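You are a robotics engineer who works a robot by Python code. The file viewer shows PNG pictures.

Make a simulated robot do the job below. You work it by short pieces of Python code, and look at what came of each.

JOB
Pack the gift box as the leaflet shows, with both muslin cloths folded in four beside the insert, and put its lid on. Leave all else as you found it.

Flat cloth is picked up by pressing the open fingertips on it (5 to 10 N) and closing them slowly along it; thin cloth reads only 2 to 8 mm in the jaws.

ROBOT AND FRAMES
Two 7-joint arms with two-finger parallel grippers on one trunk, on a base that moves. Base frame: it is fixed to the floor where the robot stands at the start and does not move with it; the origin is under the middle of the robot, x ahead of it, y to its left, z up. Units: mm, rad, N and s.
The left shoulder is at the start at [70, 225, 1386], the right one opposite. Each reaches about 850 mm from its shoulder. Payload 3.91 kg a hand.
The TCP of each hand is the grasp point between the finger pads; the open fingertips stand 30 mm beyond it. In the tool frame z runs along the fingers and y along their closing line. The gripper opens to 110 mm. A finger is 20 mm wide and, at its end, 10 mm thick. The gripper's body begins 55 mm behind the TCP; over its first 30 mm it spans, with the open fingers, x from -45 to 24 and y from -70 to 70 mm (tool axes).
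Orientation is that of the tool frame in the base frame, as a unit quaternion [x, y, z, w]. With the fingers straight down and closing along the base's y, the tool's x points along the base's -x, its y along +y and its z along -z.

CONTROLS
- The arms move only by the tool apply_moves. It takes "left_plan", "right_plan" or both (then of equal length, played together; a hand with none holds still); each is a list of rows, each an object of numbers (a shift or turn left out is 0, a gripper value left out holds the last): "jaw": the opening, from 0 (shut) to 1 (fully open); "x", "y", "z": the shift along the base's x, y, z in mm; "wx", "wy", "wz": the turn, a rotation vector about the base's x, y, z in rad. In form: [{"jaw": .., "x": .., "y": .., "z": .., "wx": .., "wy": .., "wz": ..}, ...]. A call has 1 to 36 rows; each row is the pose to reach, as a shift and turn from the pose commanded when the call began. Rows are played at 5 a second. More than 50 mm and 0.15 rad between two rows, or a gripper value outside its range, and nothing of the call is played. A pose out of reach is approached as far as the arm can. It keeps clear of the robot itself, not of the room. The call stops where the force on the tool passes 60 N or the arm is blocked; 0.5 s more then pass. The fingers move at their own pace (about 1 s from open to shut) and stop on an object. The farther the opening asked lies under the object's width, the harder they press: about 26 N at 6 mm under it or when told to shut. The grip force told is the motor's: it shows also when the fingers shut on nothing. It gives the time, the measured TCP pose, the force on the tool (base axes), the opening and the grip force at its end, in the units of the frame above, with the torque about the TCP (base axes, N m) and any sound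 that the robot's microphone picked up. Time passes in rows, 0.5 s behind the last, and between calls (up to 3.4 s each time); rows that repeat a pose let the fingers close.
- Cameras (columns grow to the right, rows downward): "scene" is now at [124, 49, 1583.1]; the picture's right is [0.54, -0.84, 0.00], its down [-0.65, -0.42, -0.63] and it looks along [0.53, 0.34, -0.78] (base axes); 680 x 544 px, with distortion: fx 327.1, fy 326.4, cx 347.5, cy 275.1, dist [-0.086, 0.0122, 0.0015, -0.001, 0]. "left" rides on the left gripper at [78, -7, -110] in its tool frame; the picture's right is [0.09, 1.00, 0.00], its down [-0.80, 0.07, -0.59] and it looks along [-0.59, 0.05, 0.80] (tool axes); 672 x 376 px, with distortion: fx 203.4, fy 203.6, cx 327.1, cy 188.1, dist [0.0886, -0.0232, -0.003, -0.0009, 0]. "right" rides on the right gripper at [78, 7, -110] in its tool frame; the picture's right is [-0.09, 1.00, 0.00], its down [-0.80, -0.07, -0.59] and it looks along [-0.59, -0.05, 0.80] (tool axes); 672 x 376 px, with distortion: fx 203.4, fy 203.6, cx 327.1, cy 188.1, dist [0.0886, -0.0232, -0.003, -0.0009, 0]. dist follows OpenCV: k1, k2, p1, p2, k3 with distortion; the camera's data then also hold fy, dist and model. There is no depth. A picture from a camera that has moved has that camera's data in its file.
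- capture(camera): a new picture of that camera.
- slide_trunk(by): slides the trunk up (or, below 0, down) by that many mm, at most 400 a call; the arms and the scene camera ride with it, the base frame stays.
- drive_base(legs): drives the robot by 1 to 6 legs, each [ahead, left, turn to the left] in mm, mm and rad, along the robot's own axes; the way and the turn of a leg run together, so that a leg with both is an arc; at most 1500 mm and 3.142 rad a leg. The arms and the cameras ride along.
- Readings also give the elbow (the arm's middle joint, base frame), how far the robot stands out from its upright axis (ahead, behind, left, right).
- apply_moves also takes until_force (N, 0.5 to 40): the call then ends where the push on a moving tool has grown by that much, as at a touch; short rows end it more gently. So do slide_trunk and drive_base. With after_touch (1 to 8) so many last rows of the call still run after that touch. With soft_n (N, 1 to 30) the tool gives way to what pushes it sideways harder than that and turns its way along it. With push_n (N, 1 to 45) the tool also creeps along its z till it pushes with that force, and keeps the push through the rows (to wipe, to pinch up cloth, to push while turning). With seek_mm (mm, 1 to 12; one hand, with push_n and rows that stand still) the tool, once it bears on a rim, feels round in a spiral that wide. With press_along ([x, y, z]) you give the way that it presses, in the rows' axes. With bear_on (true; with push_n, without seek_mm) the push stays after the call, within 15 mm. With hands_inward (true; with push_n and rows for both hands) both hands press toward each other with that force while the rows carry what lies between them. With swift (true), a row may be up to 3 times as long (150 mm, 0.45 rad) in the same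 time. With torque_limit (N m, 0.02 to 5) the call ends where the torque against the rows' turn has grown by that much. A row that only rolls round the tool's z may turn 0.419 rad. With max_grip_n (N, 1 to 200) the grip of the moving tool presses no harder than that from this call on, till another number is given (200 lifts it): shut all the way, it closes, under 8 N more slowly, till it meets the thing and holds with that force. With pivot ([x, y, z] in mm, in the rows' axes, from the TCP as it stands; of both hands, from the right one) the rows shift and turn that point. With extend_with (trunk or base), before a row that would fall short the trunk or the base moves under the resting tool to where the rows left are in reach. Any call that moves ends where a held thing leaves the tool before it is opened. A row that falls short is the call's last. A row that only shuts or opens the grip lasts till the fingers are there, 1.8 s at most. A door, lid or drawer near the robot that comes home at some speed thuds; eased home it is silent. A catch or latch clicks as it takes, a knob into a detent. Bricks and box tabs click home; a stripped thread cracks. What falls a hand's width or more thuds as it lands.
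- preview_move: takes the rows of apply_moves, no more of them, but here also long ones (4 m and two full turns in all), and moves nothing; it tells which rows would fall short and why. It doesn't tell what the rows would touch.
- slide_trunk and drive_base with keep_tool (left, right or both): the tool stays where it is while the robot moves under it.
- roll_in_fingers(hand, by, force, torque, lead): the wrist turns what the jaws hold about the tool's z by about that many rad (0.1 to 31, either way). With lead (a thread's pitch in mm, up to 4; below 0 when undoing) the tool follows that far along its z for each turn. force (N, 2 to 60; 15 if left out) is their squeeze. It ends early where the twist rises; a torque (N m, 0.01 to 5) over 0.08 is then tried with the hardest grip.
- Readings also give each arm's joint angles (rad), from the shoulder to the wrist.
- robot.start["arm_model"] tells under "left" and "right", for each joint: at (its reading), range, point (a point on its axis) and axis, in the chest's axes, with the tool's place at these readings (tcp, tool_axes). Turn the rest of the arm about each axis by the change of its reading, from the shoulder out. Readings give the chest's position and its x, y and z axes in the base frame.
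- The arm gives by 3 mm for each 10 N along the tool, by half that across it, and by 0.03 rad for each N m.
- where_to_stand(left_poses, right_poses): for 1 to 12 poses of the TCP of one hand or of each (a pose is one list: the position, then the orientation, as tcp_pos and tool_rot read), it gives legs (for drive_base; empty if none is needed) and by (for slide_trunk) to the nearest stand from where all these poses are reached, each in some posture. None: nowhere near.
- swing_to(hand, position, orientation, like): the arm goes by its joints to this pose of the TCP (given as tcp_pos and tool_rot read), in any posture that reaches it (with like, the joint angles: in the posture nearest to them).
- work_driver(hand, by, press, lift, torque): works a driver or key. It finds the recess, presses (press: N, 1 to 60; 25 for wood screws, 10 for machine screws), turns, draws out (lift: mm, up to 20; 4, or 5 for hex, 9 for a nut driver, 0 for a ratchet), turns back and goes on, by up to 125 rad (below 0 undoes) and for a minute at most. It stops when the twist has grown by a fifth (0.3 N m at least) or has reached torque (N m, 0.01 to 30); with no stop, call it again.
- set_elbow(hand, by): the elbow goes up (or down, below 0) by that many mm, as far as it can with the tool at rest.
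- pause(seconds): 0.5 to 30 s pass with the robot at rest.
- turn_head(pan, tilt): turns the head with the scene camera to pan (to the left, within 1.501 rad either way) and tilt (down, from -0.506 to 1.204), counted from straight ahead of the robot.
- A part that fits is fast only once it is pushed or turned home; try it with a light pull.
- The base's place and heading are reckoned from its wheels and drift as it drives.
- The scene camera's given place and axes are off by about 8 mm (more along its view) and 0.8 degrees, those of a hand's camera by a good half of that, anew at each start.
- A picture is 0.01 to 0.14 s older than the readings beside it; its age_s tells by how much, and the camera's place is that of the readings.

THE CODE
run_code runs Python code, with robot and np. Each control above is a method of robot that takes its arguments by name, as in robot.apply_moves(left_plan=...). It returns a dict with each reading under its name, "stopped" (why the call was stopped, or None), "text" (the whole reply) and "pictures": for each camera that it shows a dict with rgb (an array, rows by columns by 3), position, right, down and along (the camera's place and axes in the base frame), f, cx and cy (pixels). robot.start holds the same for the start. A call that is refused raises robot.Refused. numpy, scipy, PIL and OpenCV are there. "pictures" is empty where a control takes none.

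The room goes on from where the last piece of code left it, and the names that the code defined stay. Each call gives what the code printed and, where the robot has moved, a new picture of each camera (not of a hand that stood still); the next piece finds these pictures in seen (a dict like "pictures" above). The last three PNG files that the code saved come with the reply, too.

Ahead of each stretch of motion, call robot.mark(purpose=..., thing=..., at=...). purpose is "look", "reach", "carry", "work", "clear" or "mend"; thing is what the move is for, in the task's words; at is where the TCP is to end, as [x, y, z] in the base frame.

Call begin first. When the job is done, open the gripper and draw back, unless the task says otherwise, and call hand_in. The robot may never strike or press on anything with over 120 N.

Request:
begin()

```text
The code runs in /workdir/runs/start0.
time: 0.0
left_tcp_pos: [349.8, 505.4, 1062.9]
left_tool_rot: [0.001, 1.0, -0.001, 0.0]
left_contact_force: [-0.3, 0.1, 0.1]
left_wrist_torque: [-0.02, 0.0, 0.02]
left_width: 109.9
left_grasp_force: 0.1
left_joint angles: [-0.147, 1.944, -0.384, 1.861, -0.956, 0.209, 1.88]
left_elbow: [101.4, 507.2, 1485.5]
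right_tcp_pos: [442.4, 37.2, 994.3]
right_tool_rot: [0.0, 1.0, -0.001, -0.001]
right_contact_force: [0.8, 0.4, 0.5]
right_wrist_torque: [0.01, -0.02, 0.03]
right_width: 110.1
right_grasp_force: 0.0
right_joint angles: [0.234, -0.141, -0.623, 1.588, 0.086, -1.859, 0.555]
right_elbow: [153.7, -170.4, 1101.7]
trunk travel left (down, up): [-881.0, 59.0]
robot x, y, heading: [0.1, 0.7, -0.001]
stands out: [493.0, 265.0, 577.0, 284.0]
chest position: [4.5, 2.8, 1386.7]
chest axes: [[1.0, 0.0, -0.003], [0.0, 1.0, -0.0025], [0.003, 0.0025, 1.0]]
head pan, tilt: [0.576, 0.89]
at 0 s; pictures: scene, right, left
```

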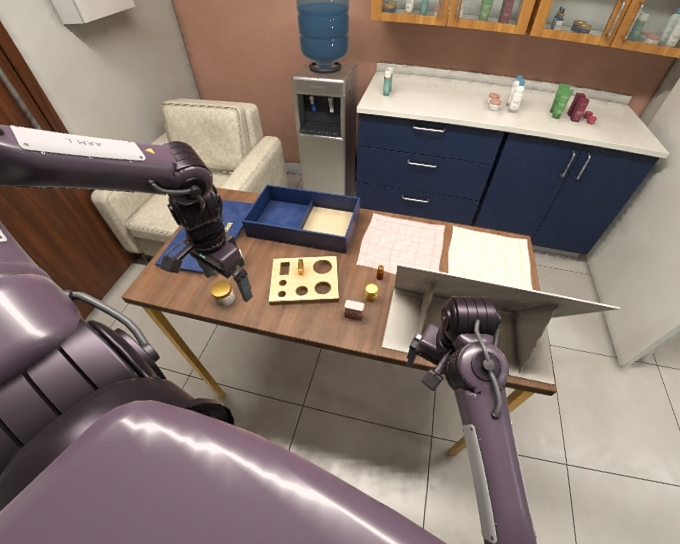

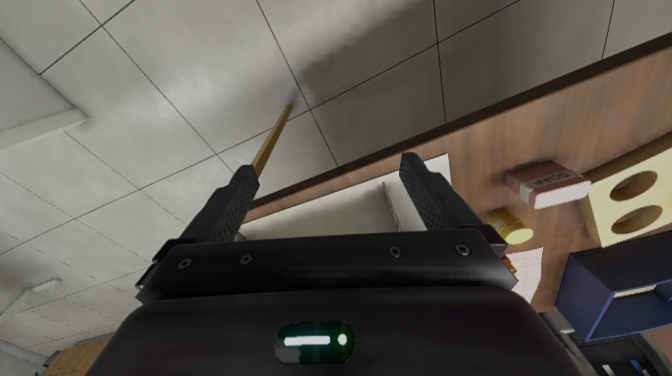

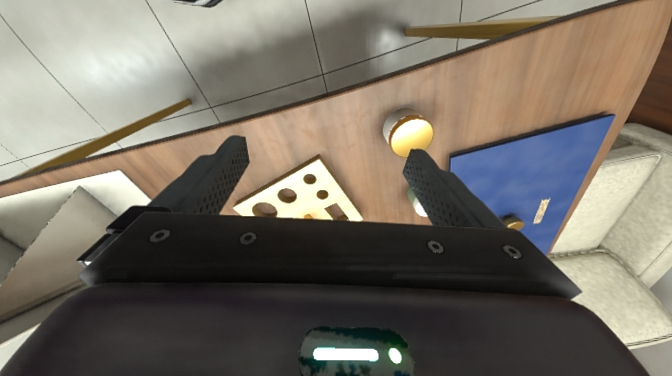

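```python
import numpy as np, cv2
from PIL import Image
print(robot.start.keys())
for k,v in robot.start['pictures'].items():
    print(k, {a:(b if a!='rgb' else b.shape) for a,b in v.items()})
print(robot.start['arm_model'])
p=robot.start['pictures']['scene']
Image.fromarray(p['rgb'][170:420,100:640]).resize((1620,750),Image.LANCZOS).save('a.png')
```

```text
dict_keys(['stopped', 'text', 'time', 'left_tcp_pos', 'left_tool_rot', 'left_contact_force', 'left_wrist_torque', 'left_width', 'left_grasp_force', 'left_joint angles', 'left_elbow', 'right_tcp_pos', 'right_tool_rot', 'right_contact_force', 'right_wrist_torque', 'right_width', 'right_grasp_force', 'right_joint angles', 'right_elbow', 'trunk travel left (down, up)', 'robot x, y, heading', 'stands out', 'chest position', 'chest axes', 'head pan, tilt', 'pictures', 'arm_model'])
scene {'position': array([ 124. ,   49. , 1583.1]), 'right': array([ 5.448e-01, -8.385e-01,  5.000e-04]), 'down': array([-0.6533, -0.4248, -0.6267]), 'along': array([ 0.5257,  0.3412, -0.7792]), 'f': 327.1, 'cx': 347.5, 'cy': 275.1, 'fy': 326.4, 'dist': array([-0.086 ,  0.0122,  0.0015, -0.001 ,  0.    ]), 'model': 'radial', 'age_s': 0.021, 'rgb': (544, 680, 3)}
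right {'position': array([ 363.9,   43.7, 1105.7]), 'right': array([ 0.0869,  0.9962, -0.0015]), 'down': array([ 0.8011, -0.069 ,  0.5945]), 'along': array([ 0.5922, -0.0529, -0.8041]), 'f': 203.4, 'cx': 327.1, 'cy': 188.1, 'fy': 203.6, 'dist': array([ 0.0886, -0.0232, -0.003 , -0.0009,  0.    ]), 'model': 'radial', 'age_s': 0.046, 'rgb': (376, 672, 3)}
left {'position': array([ 272.4,  499.1, 1173.1]), 'right': array([-0.0872,  0.9962, -0.0032]), 'down': array([0.8035, 0.0722, 0.5908]), 'along': array([ 0.5888,  0.049 , -0.8068]), 'f': 203.4, 'cx': 327.1, 'cy': 188.1, 'fy': 203.6, 'dist': array([ 0.0886, -0.0232, -0.003 , -0.0009,  0.    ]), 'model': 'radial', 'age_s': 0.022, 'rgb': (376, 672, 3)}
{'left': {'at': [-0.14591, 1.94377, -0.38415, 1.85982, -0.95661, 0.20961, 1.87989], 'range': [[-1.15192, 2.96706], [-0.40143, 2.56563], [-2.56563, 2.56563], [0.03491, 2.51327], [-1.46608, 1.46608], [-2.00713, 2.00713], [-3.00197, 3.00197]], 'point': [[65.9, 151.6, 0.8], [65.9, 221.6, 0.9], [70.6, 305.3, 33.6], [98.8, 503.4, 100.3], [337.6, 484.1, -55.4], [342.7, 499.2, -128.7], [342.9, 499.3, -183.7]], 'axis': [[0.0, -1.0, -0.0025], [0.9898, 0.0004, -0.1426], [-0.0519, -0.9304, -0.3629], [-0.4941, 0.3398, -0.8003], [-0.2971, -0.931, -0.2118], [-0.9525, 0.3046, -0.0028], [-0.0039, -0.0028, 1.0]], 'slides': [False, False, False, False, False, False, False], 'tcp': [343.4, 499.7, -318.7], 'tool_axes': [[-1.0, 0.0004, -0.0039], [0.0004, 1.0, 0.0028], [0.0039, 0.0028, -1.0]]}, 'right': {'at': [0.23422, -0.14137, -0.62308, 1.58773, 0.08552, -1.85808, 0.55432], 'range': [[-1.15192, 2.96706], [-0.40143, 2.56563], [-2.56563, 2.56563], [0.03491, 2.51327], [-1.46608, 1.46608], [-2.00713, 2.00713], [-3.00197, 3.00197]], 'point': [[65.9, -158.4, 0.0], [65.9, -228.4, -0.2], [86.8, -215.6, -86.8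], [151.1, -173.9, -283.3], [374.3, -7.1, -220.3], [435.4, 30.6, -198.6], [435.6, 30.9, -253.6]], 'axis': [[0.0, -1.0, -0.0025], [-0.972, 0.0006, -0.235], [0.2326, 0.1433, -0.962], [0.594, -0.8041, 0.0239], [0.2456, 0.153, -0.9572], [0.5264, -0.8502, -0.0008], [0.0049, 0.004, -1.0]], 'slides': [False, False, False, False, False, False, False], 'tcp': [436.3, 31.4, -388.6], 'tool_axes': [[-1.0, -0.0001, -0.0049], [-0.0001, 1.0, 0.004], [0.0049, 0.004, -1.0]]}}
at 0 s; pictures: a.png
```

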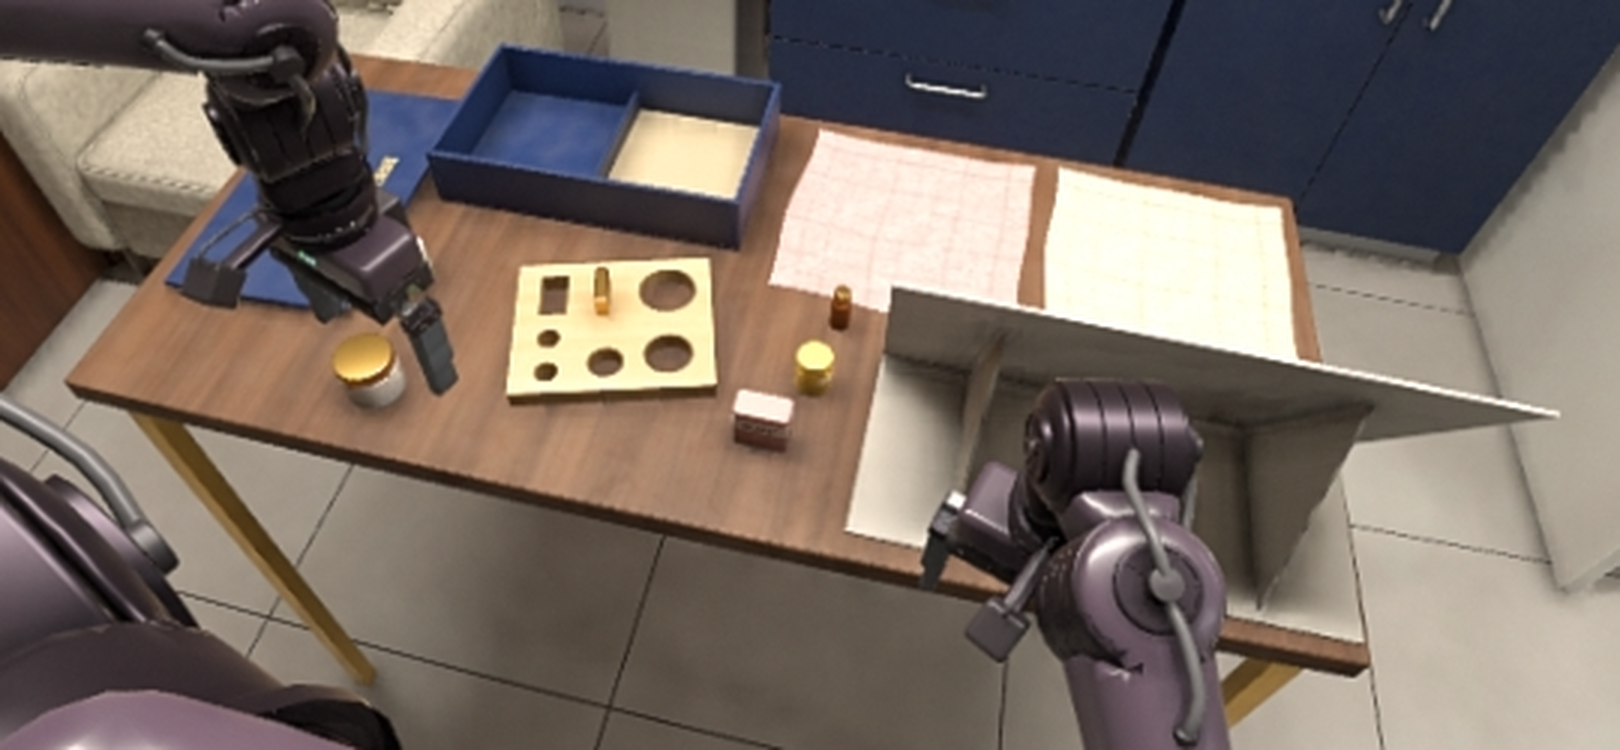

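```python
def K(p): return np.array([[p['f'],0,p['cx']],[0,p.get('fy',p['f']),p['cy']],[0,0,1.]])
def Rm(p): return np.array([p['right'],p['down'],p['along']]).T
def ray(p,u,v):
    n=cv2.undistortPointsIter(np.array([[[u,v]]],float),K(p),np.array(p['dist'],float),None,None,(3,100,1e-9))[0,0]
    d=Rm(p)@np.array([n[0],n[1],1.]); return np.array(p['position'],float),d/np.linalg.norm(d)
def onz(p,u,v,z):
    o,d=ray(p,u,v); return o+d*(z-o[2])/d[2]
def proj(p,P):
    P=np.atleast_2d(np.array(P,float)); c=(P-np.array(p['position']))@Rm(p)
    uv,_=cv2.projectPoints(c.reshape(-1,1,3),np.zeros(3),np.zeros(3),K(p),np.array(p['dist'],float)); return uv.reshape(-1,2)
def tri(obs):
    A=np.zeros((3,3));b=np.zeros(3);rs=[]
    for p,u,v in obs:
        o,d=ray(p,u,v);M=np.eye(3)-np.outer(d,d);A+=M;b+=M@o;rs.append((o,M))
    X=np.linalg.solve(A,b); return X,[round(float(np.linalg.norm(M@(X-o))),1) for o,M in rs]
def crop(p,x0,y0,x1,y1,s,name,grid=True):
    im=cv2.resize(np.ascontiguousarray(p['rgb'][y0:y1,x0:x1]),None,fx=s,fy=s,interpolation=cv2.INTER_CUBIC)
    if grid:
        st=10 if s>=5 else 20
        for x in range((x0//st+1)*st,x1,st):
            X=int((x-x0+.5)*s); cv2.line(im,(X,0),(X,8),(255,0,0),1); cv2.putText(im,str(x),(X-12,20),0,0.38,(255,0,0),1)
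        for y in range((y0//st+1)*st,y1,st):
            Y=int((y-y0+.5)*s); cv2.line(im,(0,Y),(8,Y),(255,0,0),1); cv2.putText(im,str(y),(10,Y+4),0,0.38,(255,0,0),1)
    Image.fromarray(im).save(name)
np.set_printoptions(precision=1,suppress=True)
S0=robot.start['pictures']['scene'];L0=robot.start['pictures']['left'];R0=robot.start['pictures']['right']
print('card corner',tri([(S0,382,346),(L0,121,171),(R0,448,154)]))
print('insert corner',tri([(S0,269,301.5),(L0,320,155)]))
print('insert corner',tri([(S0,338.5,298.5),(L0,233,208),(R0,585,174)]))
print('jar',tri([(S0,221,289),(L0,411,136)]))
print('lid',tri([(S0,156,264),(L0,613,115)]))
for z in (720,750):
  print(z,[onz(S0,*q,z) for q in [(122,297),(556,388),(531,236),(215,188)]])
```

```text
card corner (array([483.8, 177.4, 872. ]), [16.0, 4.9, 11.5])
insert corner (array([430.4, 499.2, 852.4]), [5.5, 5.5])
insert corner (array([534.4, 342.3, 879.9]), [14.0, 11.7, 2.4])
jar (array([389.7, 648.2, 842.8]), [4.2, 4.2])
lid (array([305.3, 736.2, 986. ]), [7.9, 7.9])
720 [array([ 218.1, 1007.1,  720. ]), array([ 685.2, -271.3,  720. ]), array([1259. ,  -63.5,  720. ]), array([ 803.1, 1188.9,  720. ])]
750 [array([214.9, 973.8, 750. ]), array([ 665.7, -260.1,  750. ]), array([1219.6,  -59.6,  750. ]), array([ 779.5, 1149.2,  750. ])]
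at 0 s; pictures: none, as the robot has not moved
```

```python
crop(S0,110,180,410,370,5,'a.png')
crop(L0,100,60,640,280,3,'b.png')
crop(R0,380,100,672,376,4,'c.png')
```

```text
at 0 s; pictures: a.png, b.png, c.png
```

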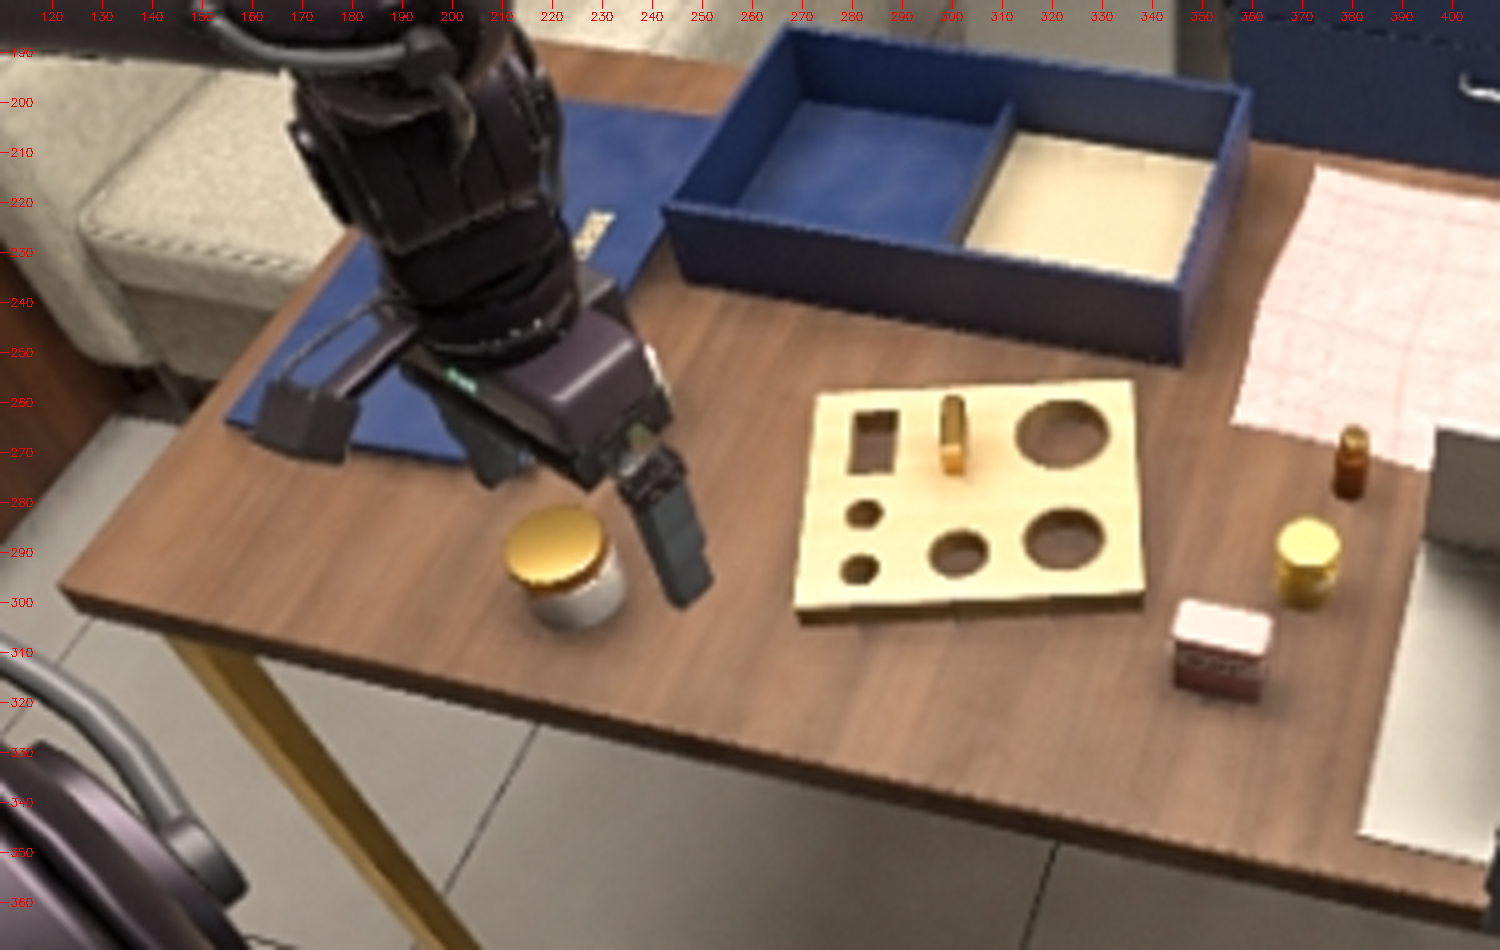

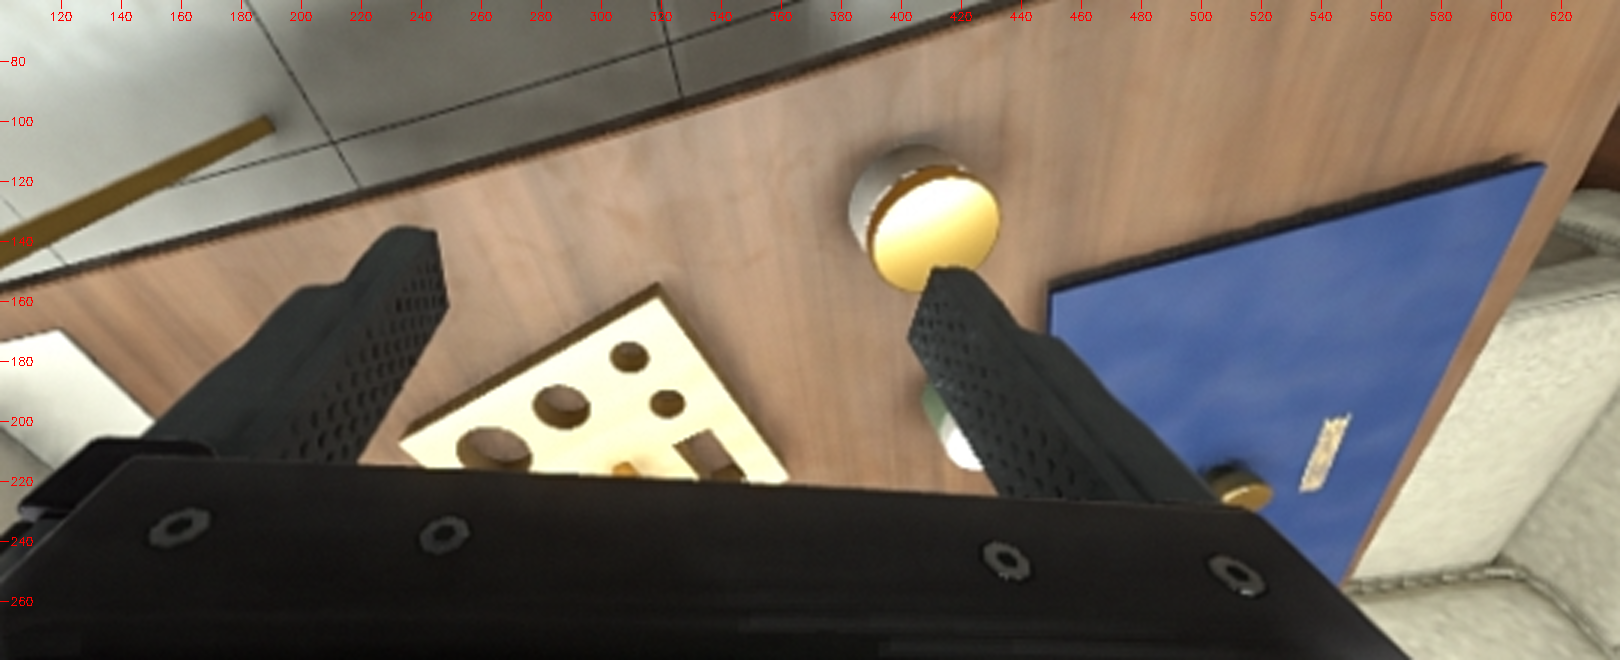

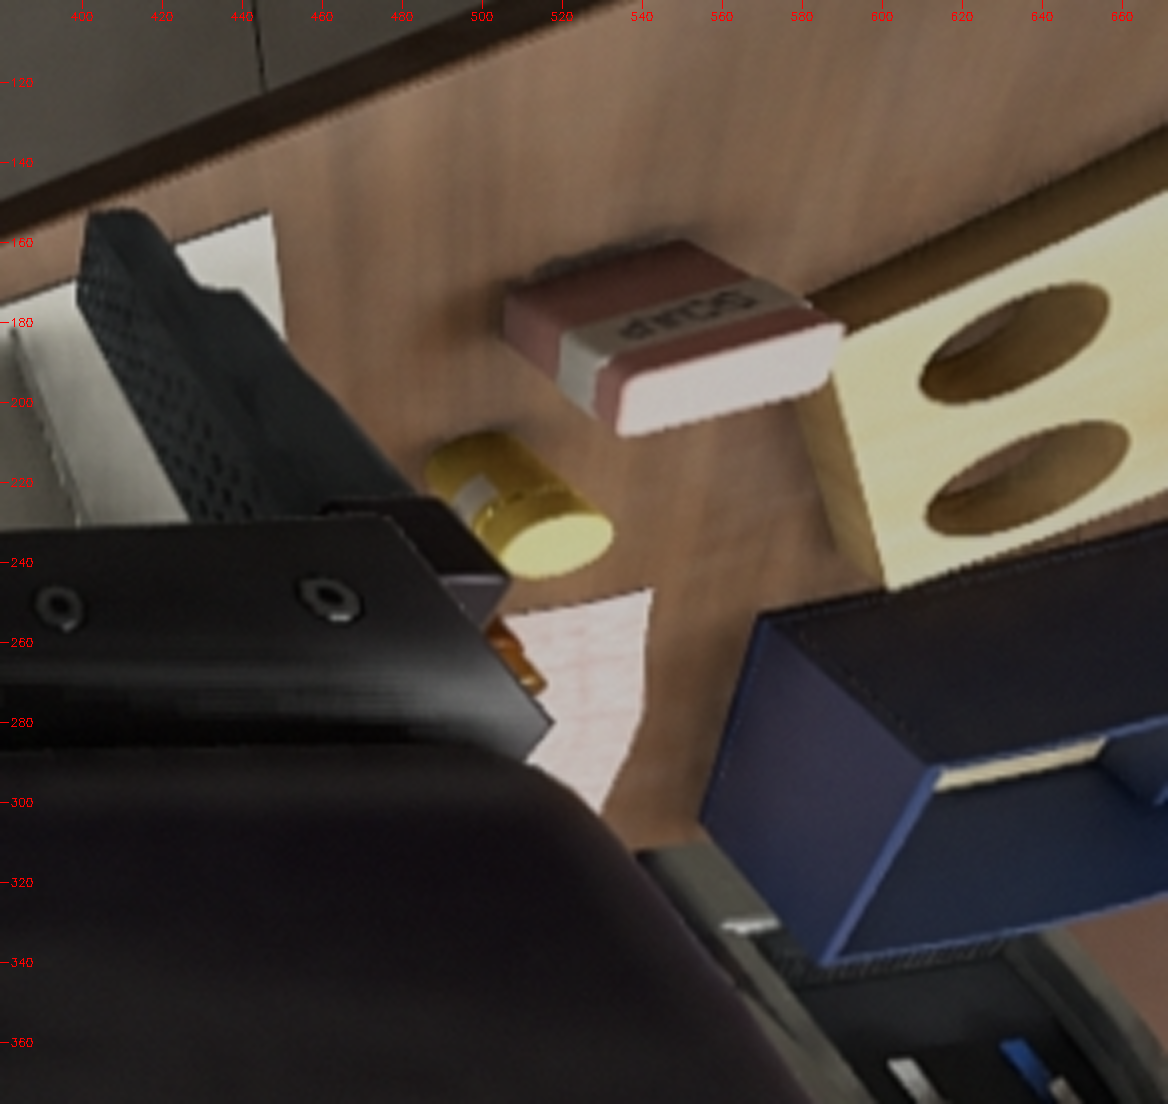

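```python
T={'card':[(S0,382,346.3),(L0,119.5,170),(R0,447.3,152.7)],
'ins NL':[(S0,269,301.3),(L0,319.5,158)],
'ins NR':[(S0,338.5,298),(L0,233,207)],
'ins FR':[(S0,336,255.7),(R0,602,247)],
'cloth':[(S0,356,264),(R0,542.5,246.7)],
'box NR bot':[(S0,346,252.7),(R0,569,252.5)],
'box NR top':[(S0,346,236.5),(R0,612,291)],
'box FR top':[(S0,359.5,197.5),(R0,586,341)],
'hole NR':[(S0,322.3,287.3),(R0,633.3,185.3),(L0,264,210.5)],
}
for k,o in T.items(): print(k,tri(o))
print(tri([(L0,119.5,170),(R0,447.3,152.7)]))
```

```text
card (array([482.3, 176.4, 872.1]), [15.3, 4.5, 11.1])
ins NL (array([431.4, 498.2, 856.6]), [7.8, 7.8])
ins NR (array([535.4, 342.2, 876.3]), [11.2, 11.2])
ins FR (array([635.1, 408.1, 904.9]), [11.6, 11.6])
cloth (array([648. , 349.4, 892.1]), [11.0, 11.0])
box NR bot (array([670.5, 398.7, 888.9]), [10.2, 10.2])
box NR top (array([673.5, 401.4, 949.4]), [9.0, 9.0])
box FR top (array([831.8, 455. , 956.6]), [8.6, 8.6])
hole NR (array([542.2, 397.7, 883.4]), [16.2, 11.8, 6.0])
(array([489.5, 178. , 874.7]), [3.5, 3.5])
at 0 s; pictures: none, as the robot has not moved
```

```python
def topdown(p,z,x0,x1,y0,y1,s,name=None,step=100,R=None,t=None):
    # up = +x, left=+y ; s px per mm; optional frame (R 2x2, t) local->base
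    xs=np.arange(x1,x0,-1/s); ys=np.arange(y1,y0,-1/s)
    X,Y=np.meshgrid(xs,ys,indexing='ij')
    P=np.stack([X.ravel(),Y.ravel(),np.full(X.size,z)],1)
    if R is not None: P[:,:2]=P[:,:2]@R.T+t
    c=(P-np.array(p['position']))@Rm(p)
    zc=np.maximum(c[:,2],1e-3); a=c[:,0]/zc;b=c[:,1]/zc;r2=a*a+b*b;d=p['dist']
    k=1+d[0]*r2+d[1]*r2*r2
    u=p['f']*(a*k+2*d[2]*a*b+d[3]*(r2+2*a*a))+p['cx'];v=p['fy']*(b*k+d[2]*(r2+2*b*b)+2*d[3]*a*b)+p['cy']
    bad=(c[:,2]<1)|(r2>3.5);u[bad]=-10
    im=cv2.remap(p['rgb'],u.reshape(X.shape).astype('f4'),v.reshape(X.shape).astype('f4'),cv2.INTER_CUBIC)
    for x in range(int(np.ceil(x0/step))*step,int(x1)+1,step):
        r=int((x1-x)*s); cv2.putText(im,str(x),(2,r+4),0,0.4,(255,0,0),1)
        for y in range(int(np.ceil(y0/step))*step,int(y1)+1,step):
            cc=int((y1-y)*s); cv2.drawMarker(im,(cc,r),(0,255,0),cv2.MARKER_CROSS,5,1)
    for y in range(int(np.ceil(y0/step))*step,int(y1)+1,step):
        cc=int((y1-y)*s); cv2.putText(im,str(y),(cc-14,12),0,0.4,(255,0,0),1)
    if name: Image.fromarray(im).save(name)
    return im
topdown(S0,0,-200,3200,-1500,2800,0.3,'a.png',200)
topdown(S0,865,100,1200,-400,1200,0.9,'b.png',100);
```

```text
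at 0 s; pictures: a.png, b.png
```

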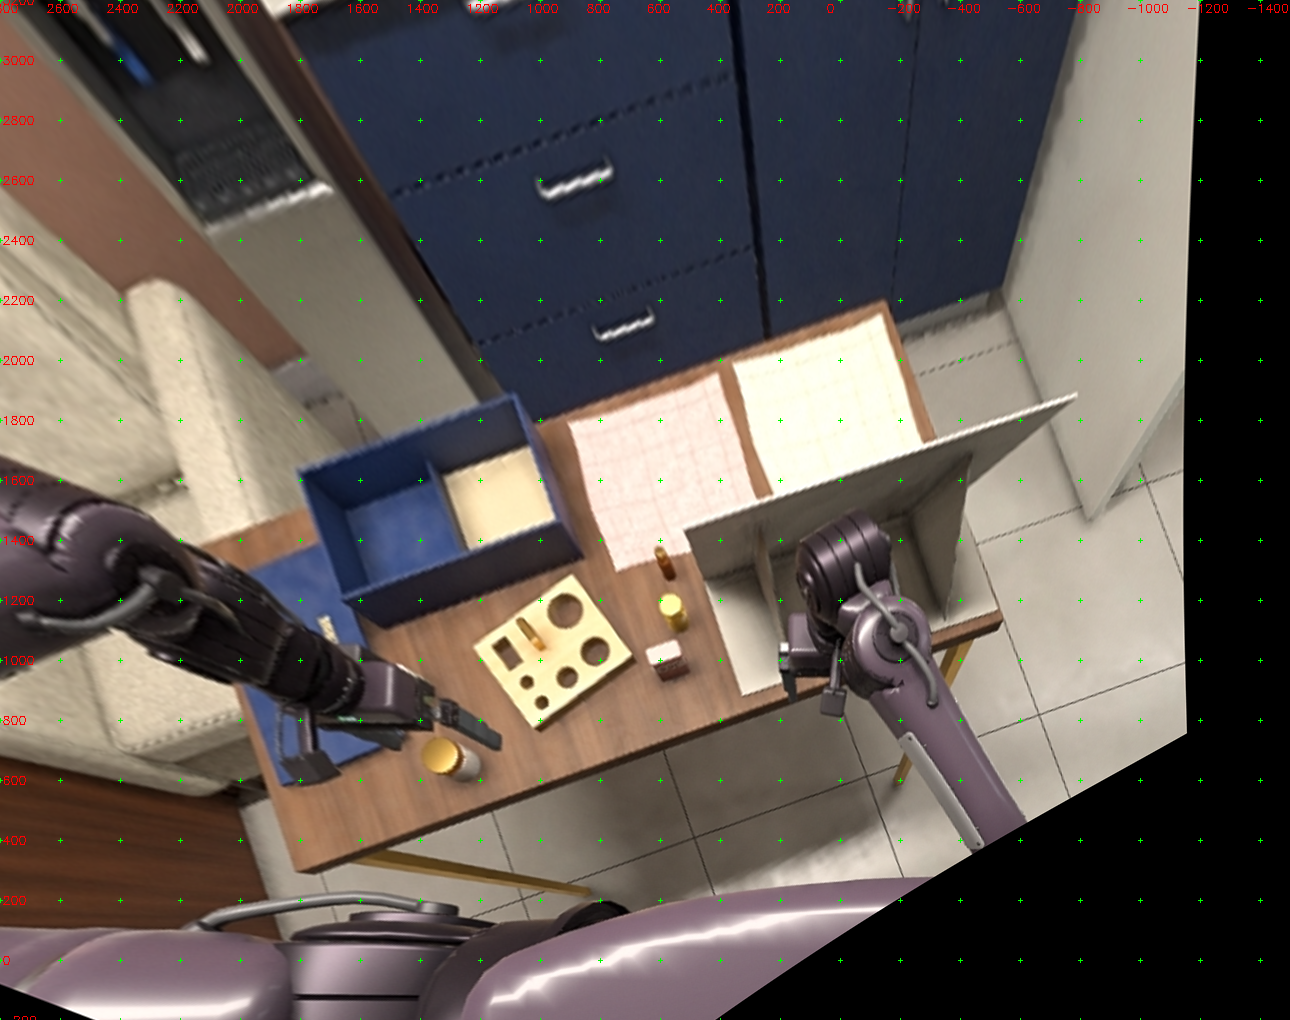

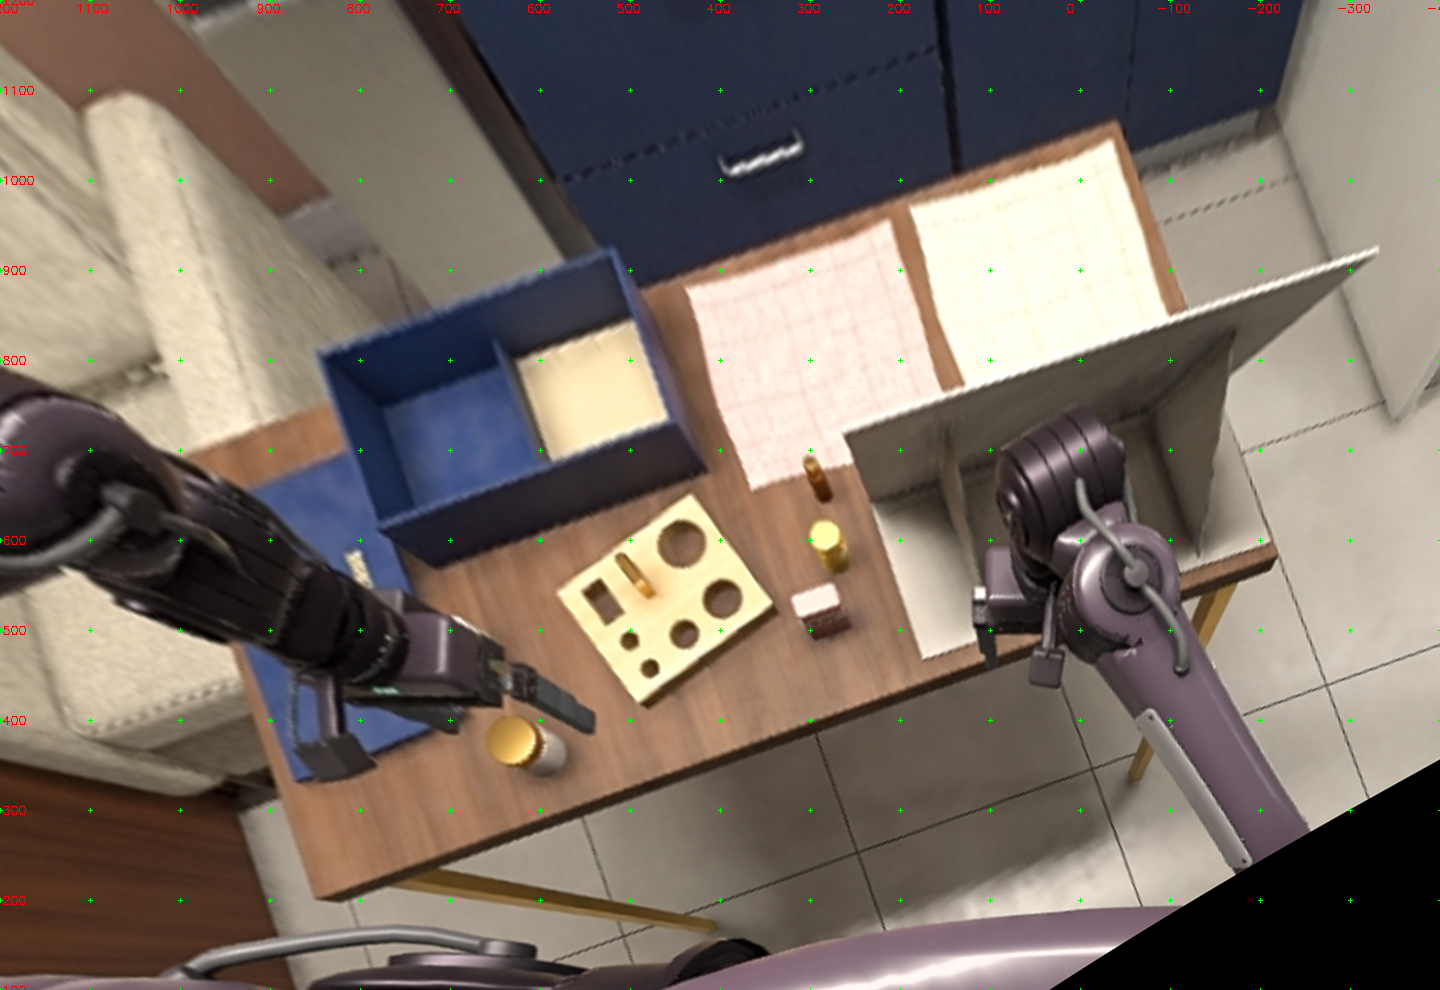

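```python
robot.mark(purpose="look",thing="way round the table to the leaflet",at=[442,37,994])
r=robot.turn_head(pan=-0.75,tilt=0.8)
print(r['text']); print(r['pictures'].keys())
S1=robot.capture(camera='scene')['pictures']['scene']
topdown(S1,0,-1200,2600,-2400,1000,0.33,'a.png',200);
```

```text
time: 1.9
left_tcp_pos: [349.8, 505.5, 1062.7]
left_tool_rot: [0.0, 1.0, -0.002, -0.001]
left_contact_force: [-0.1, 0.0, -0.5]
left_wrist_torque: [-0.01, -0.03, -0.03]
left_width: 109.9
left_grasp_force: 0.1
left_joint angles: [-0.148, 1.943, -0.382, 1.857, -0.958, 0.211, 1.878]
left_elbow: [101.4, 508.1, 1483.8]
right_tcp_pos: [442.6, 37.2, 994.1]
right_tool_rot: [0.0, 1.0, -0.001, -0.001]
right_contact_force: [-0.3, -0.1, 0.1]
right_wrist_torque: [0.02, 0.01, 0.03]
right_width: 110.1
right_grasp_force: 0.1
right_joint angles: [0.236, -0.141, -0.623, 1.585, 0.086, -1.859, 0.553]
right_elbow: [155.3, -170.6, 1100.8]
trunk travel left (down, up): [-881.0, 59.0]
robot x, y, heading: [0.1, 0.7, -0.001]
stands out: [494.0, 265.0, 577.0, 284.0]
chest position: [4.5, 2.8, 1386.7]
chest axes: [[1.0, 0.0, -0.003], [0.0, 1.0, -0.0024], [0.003, 0.0024, 1.0]]
head pan, tilt: [-0.75, 0.799]
dict_keys([])
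at 2 s; pictures: scene, a.png
```

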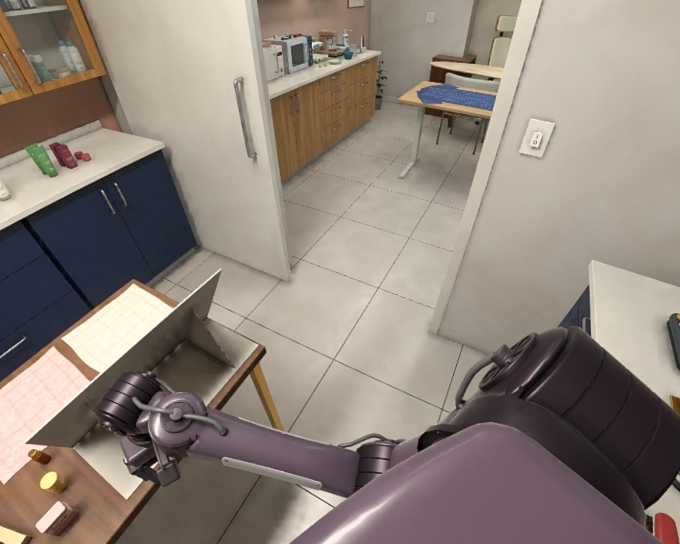

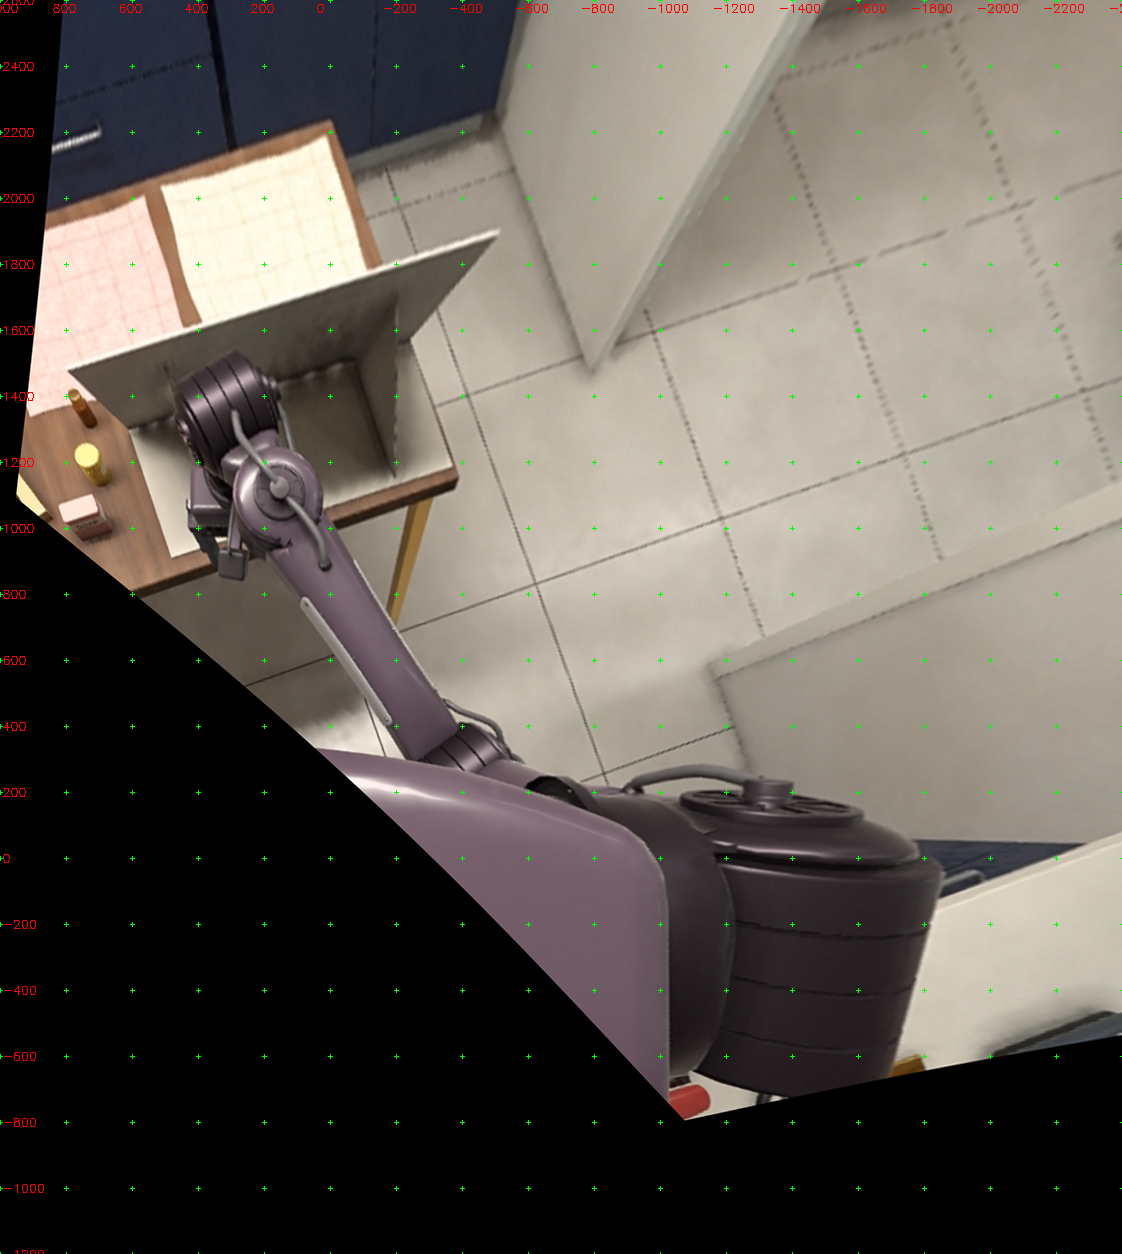

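```python
print(S1['position'])
a=onz(S0,122,297,865);b=onz(S0,556,388.5,865);c=onz(S0,531,236,865)
print(a,b,c,onz(S1,266,349,865),onz(S1,133,280,865))
TH=np.arctan2(*( (b-a)[[0,1]]*[1,-1]));print(np.degrees(TH))
def rot2(a): return np.array([[np.cos(a),-np.sin(a)],[np.sin(a),np.cos(a)]])
RT=rot2(TH)
def room(P): return np.r_[RT.T@np.array(P)[:2],np.array(P)[2:]]
for nm,P in [('tNL',a),('tNR',b),('tFR',c),('doorjamb far',onz(S1,289,281,0)),('jamb near',onz(S1,429,331,0)),('counter corner floor',onz(S1,197,246,0)),
  ('counter top corner',onz(S1,165,144,900)),('counter top corner S0',onz(S0,668,154,900)),('counter top left',onz(S0,357,111,900)),
  ('back counter corner',onz(S1,590,261,900)),('back counter edge',onz(S1,591,330,900)),('cooler',onz(S0,354,195,0))]:
    print(nm,room(P))
print('card top R',tri([(S0,619,307.5),(S1,221,269)]))
print('card top L',tri([(S0,397,265.5),(S1,27,442)]))
print('table NR',tri([(S0,556,388.5),(S1,266,349)]))
print('table FR',tri([(S0,531,236),(S1,133,280)]))
crop(S1,0,230,300,544,4,'a.png')
```

```text
[ 119.1  -56.  1591.1]
[202.3 846.1 865. ] [ 589.7 -217.7  865. ] [1068.4  -44.6  865. ] [ 582.3 -206.9  865. ] [1077.9  -28.6  865. ]
20.00676214187133
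tNL [479.6 725.8 865. ]
tNR [ 479.6 -406.3  865. ]
tFR [ 988.6 -407.5  865. ]
doorjamb far [ 1113.1 -1246.8    -0. ]
jamb near [  157.6 -1285.7     0. ]
counter corner floor [ 1942.9 -1228.7     0. ]
counter top corner [ 1664.9 -1107.    900. ]
counter top corner S0 [ 1670.2 -1108.2   900. ]
counter top left [1643.7  306.1  900. ]
back counter corner [ -278.2 -1114.4   900. ]
back counter edge [-273.3 -809.5  900. ]
cooler [2168.5  420.9    0. ]
card top R (array([ 610.5, -181.4, 1148. ]), [1.4, 1.4])
card top L (array([ 495.3,  181. , 1141.6]), [5.4, 5.4])
table NR (array([ 545.7, -194. ,  927.7]), [2.8, 2.8])
table FR (array([945.2, -32.3, 962.1]), [2.7, 2.7])
at 2 s; pictures: a.png
```

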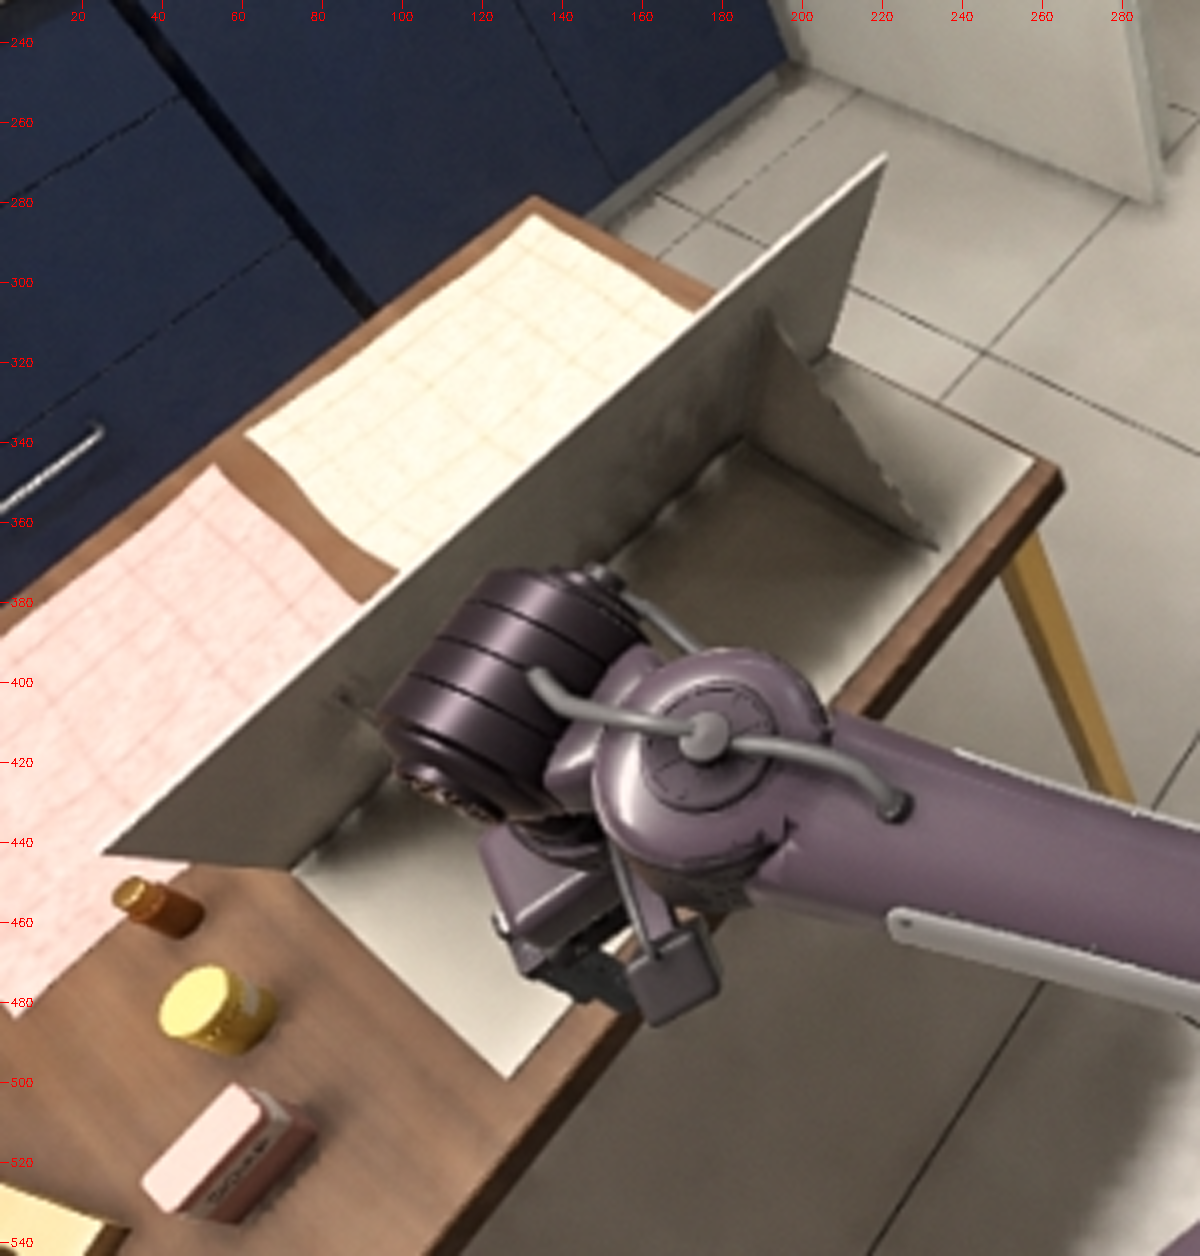

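```python
from scipy.spatial.transform import Rotation as Rot
from scipy.optimize import least_squares
AM=robot.start['arm_model']
def fk(side,q):
    m=AM[side];R=np.eye(3);t=np.zeros(3);pts=[]
    for i in range(7):
        p=np.array(m['point'][i]);a=np.array(m['axis'][i]);a=a/np.linalg.norm(a)
        pts.append(R@p+t)
        Ri=Rot.from_rotvec(a*(q[i]-m['at'][i])).as_matrix()
        t=t+R@(p-Ri@p);R=R@Ri
    return R@np.array(m['tcp'])+t,R@np.array(m['tool_axes']).T,np.array(pts)
def ik(side,P,Rt,q0,w=0.5):
    rg=np.array(AM[side]['range'])
    def f(q):
        p,R,_=fk(side,q)
        return np.r_[p-P,300*Rot.from_matrix(R@Rt.T).as_rotvec(),w*(q-q0)]
    s=least_squares(f,np.clip(q0,rg[:,0]+.06,rg[:,1]-.06),bounds=(rg[:,0]+.05,rg[:,1]-.05))
    return s.x,np.linalg.norm(s.fun[:6])
DOWN=Rot.from_quat([0,1,0,0]).as_matrix()
np.set_printoptions(precision=2,suppress=True)
ch=np.array([4.5,2.8,1386.7])
for side,sg in(('right',-1),('left',1)):
  for P in ([290,sg*200,1020],[300,sg*150,1020],[260,sg*220,1020]):
    for q0 in ([-0.3,0.3,0,2,0,sg*1.6,0],[-0.3,0.8,0,2,-.5,sg*1.2,0],[-0.3,0.3,0,2,0,-sg*1.6,0]):
        q,e=ik(side,np.array(P)-ch,DOWN,np.array(q0,float))
        print(side,P,q,round(e,1),fk(side,q)[2][3]+ch)
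r=robot.preview_move(left_plan=[dict(x=-60,y=-305,z=-40)],right_plan=[dict(x=-152,y=-237,z=26)])
print(r['text'])
```

```text
right [290, -200, 1020] [-0.49  0.11 -0.14  2.4   0.1  -1.9   0.08] 0.0 [ -52.67 -255.97 1113.9 ]
right [290, -200, 1020] [-0.5   0.03 -0.09  2.4  -0.04 -1.9   0.13] 0.0 [ -55.77 -233.67 1113.75]
right [290, -200, 1020] [ 2.92  0.78 -2.23  2.46  1.42  1.96 -0.53] 443.6 [ 131.87 -425.4  1602.6 ]
right [300, -150, 1020] [-0.39  0.16 -0.32  2.34  0.07 -1.93  0.29] 0.0 [ -23.84 -267.53 1104.12]
right [300, -150, 1020] [-0.41  0.09 -0.26  2.34 -0.07 -1.93  0.35] 0.0 [ -30.63 -246.68 1104.14]
right [300, -150, 1020] [ 1.05  0.07 -2.52  0.08  1.42  1.96 -1.8 ] 287.8 [ 322.63 -233.09 1223.07]
right [260, -220, 1020] [-0.54  0.44 -0.3   2.46  0.71 -1.88 -0.19] 0.0 [ -54.41 -347.46 1141.66]
right [260, -220, 1020] [-0.54  0.44 -0.3   2.46  0.71 -1.88 -0.19] 0.0 [ -54.46 -347.39 1141.64]
right [260, -220, 1020] [ 2.92  0.78 -2.21  2.46  1.42  1.96 -0.51] 435.0 [ 131.5  -425.73 1602.4 ]
left [290, 200, 1020] [ 2.92  0.78 -2.23  2.46  1.42  1.96 -0.53] 444.8 [ 131.47  424.31 1603.8 ]
left [290, 200, 1020] [ 1.2   1.05 -1.62  2.32 -1.42 -0.38  2.82] 0.0 [ 224.94  475.27 1327.85]
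left [290, 200, 1020] [-0.5   0.11 -0.14  2.39  0.1  -1.89  0.08] 0.0 [ -53.38  254.34 1115.27]
left [300, 150, 1020] [ 1.05  0.06 -2.52  0.08  1.42  1.96 -1.8 ] 287.2 [ 322.62  232.39 1224.16]
left [300, 150, 1020] [-0.41  0.09 -0.27  2.34 -0.06 -1.92  0.34] 0.0 [ -30.99  247.5  1105.53]
left [300, 150, 1020] [-0.39  0.16 -0.32  2.34  0.07 -1.92  0.29] 0.0 [ -24.78  266.41 1105.55]
left [260, 220, 1020] [ 2.92  0.79 -2.21  2.46  1.42  1.96 -0.52] 436.3 [ 131.1   424.65 1603.59]
left [260, 220, 1020] [ 1.08  1.18 -1.54  2.42 -1.42 -0.44  2.77] 0.0 [ 187.95  494.21 1326.25]
left [260, 220, 1020] [-0.57  0.39 -0.27  2.46  0.64 -1.86 -0.18] 0.0 [ -62.39  333.9  1141.11]
right hand would fall short: row 1 (row 1: the arm would meet the robot's body; short by 183.0 mm and 0.0 rad; another posture of the arm reaches the last pose; with extend_with the robot looks for a place from which the rows are in reach)
at 2 s; pictures: scene
```

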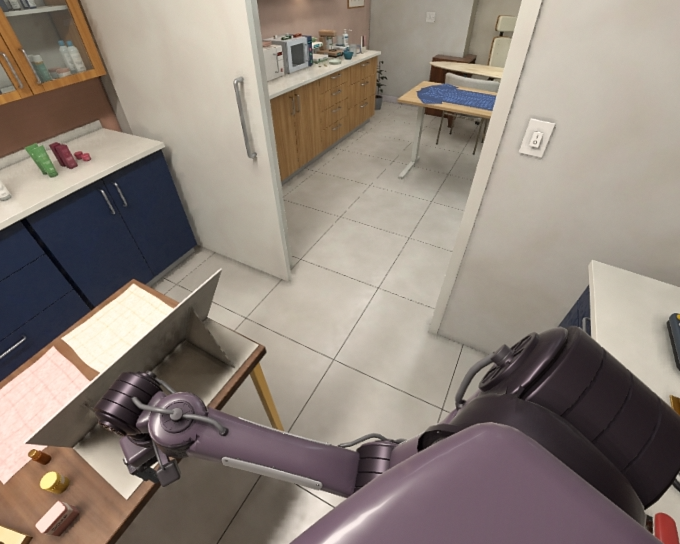

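```python
for side,sg in(('right',-1),('left',1)):
    qs=np.array(robot.start[side+'_joint angles'])
    q,e=ik(side,np.array([300,sg*200,1030])-ch,DOWN,np.array([-0.4,0.35,-0.3,2.3,0.4,-1.85,0]))
    print(side,q,e)
    for s in np.linspace(0,1,7):
        p,R,pts=fk(side,qs+(q-qs)*s);print('  ',p+ch,R[:,2],pts[3]+ch)
for tgt in ([320,-200,1030],[330,-120,1030],[340,-250,1030],[330,-50,1030]):
    d=np.array(tgt)-[442.6,37.2,994.1]
    print(tgt,robot.preview_move(right_plan=[dict(x=d[0],y=d[1],z=d[2])])['text'])
```

```text
right [-0.4   0.28 -0.26  2.39  0.4  -1.96 -0.02] 0.0011775591593259174
   [440.63  33.93 998.02] [ 0.  0. -1.] [ 155.54 -171.21 1103.36]
   [422.71  -8.79 990.38] [-0.02  0.03 -1.  ] [ 126.42 -192.96 1092.95]
   [401.66 -52.03 987.14] [-0.03  0.04 -1.  ] [  95.94 -214.93 1087.15]
   [378.   -94.23 989.15] [-0.03  0.04 -1.  ] [  64.93 -236.99 1086.14]
   [ 352.53 -133.88  996.94] [-0.03  0.04 -1.  ] [  34.22 -259.03 1089.94]
   [ 326.22 -169.54 1010.65] [-0.02  0.02 -1.  ] [   4.65 -280.92 1098.42]
   [ 300. -200. 1030.] [ 0. -0. -1.] [ -23.   -302.53 1111.3 ]
left [-0.39  0.29 -0.27  2.38  0.43 -1.96 -0.04] 0.0002321510624979227
   [ 347.63  502.13 1067.7 ] [ 0.  0. -1.] [ 103.42  506.18 1487.03]
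   [ 396.85  425.11 1003.27] [ 0.29 -0.04 -0.96] [  92.79  523.58 1406.66]
   [435.73 351.43 986.91] [ 0.54 -0.03 -0.84] [  75.25  518.56 1325.79]
   [449.48 305.09 998.75] [ 0.65  0.1  -0.75] [  52.32  491.49 1250.82]
   [ 427.96  281.76 1011.92] [ 0.58  0.25 -0.78] [  26.4   444.4  1187.51]
   [ 372.62  254.5  1016.8 ] [ 0.32  0.25 -0.91] [   0.54  380.83 1140.57]
   [ 300.  200. 1030.] [-0.  0. -1.] [ -21.89  305.54 1113.24]
[320, -200, 1030] right hand would fall short: row 1 (row 1: the arm would meet the robot's body; short by 189.0 mm and 0.0 rad; another posture of the arm reaches the last pose; with extend_with the robot looks for a place from which the rows are in reach)
[330, -120, 1030] right hand would fall short: row 1 (row 1: the arm would meet the robot's body; short by 123.0 mm and 0.0 rad; another posture of the arm reaches the last pose; with extend_with the robot looks for a place from which the rows are in reach)
[340, -250, 1030] right hand would fall short: row 1 (row 1: the arm would meet the robot's body; short by 252.0 mm and 0.0 rad; another posture of the arm reaches the last pose; with extend_with the robot looks for a place from which the rows are in reach)
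[330, -50, 1030] every row is in reach
at 2 s; pictures: scene
```

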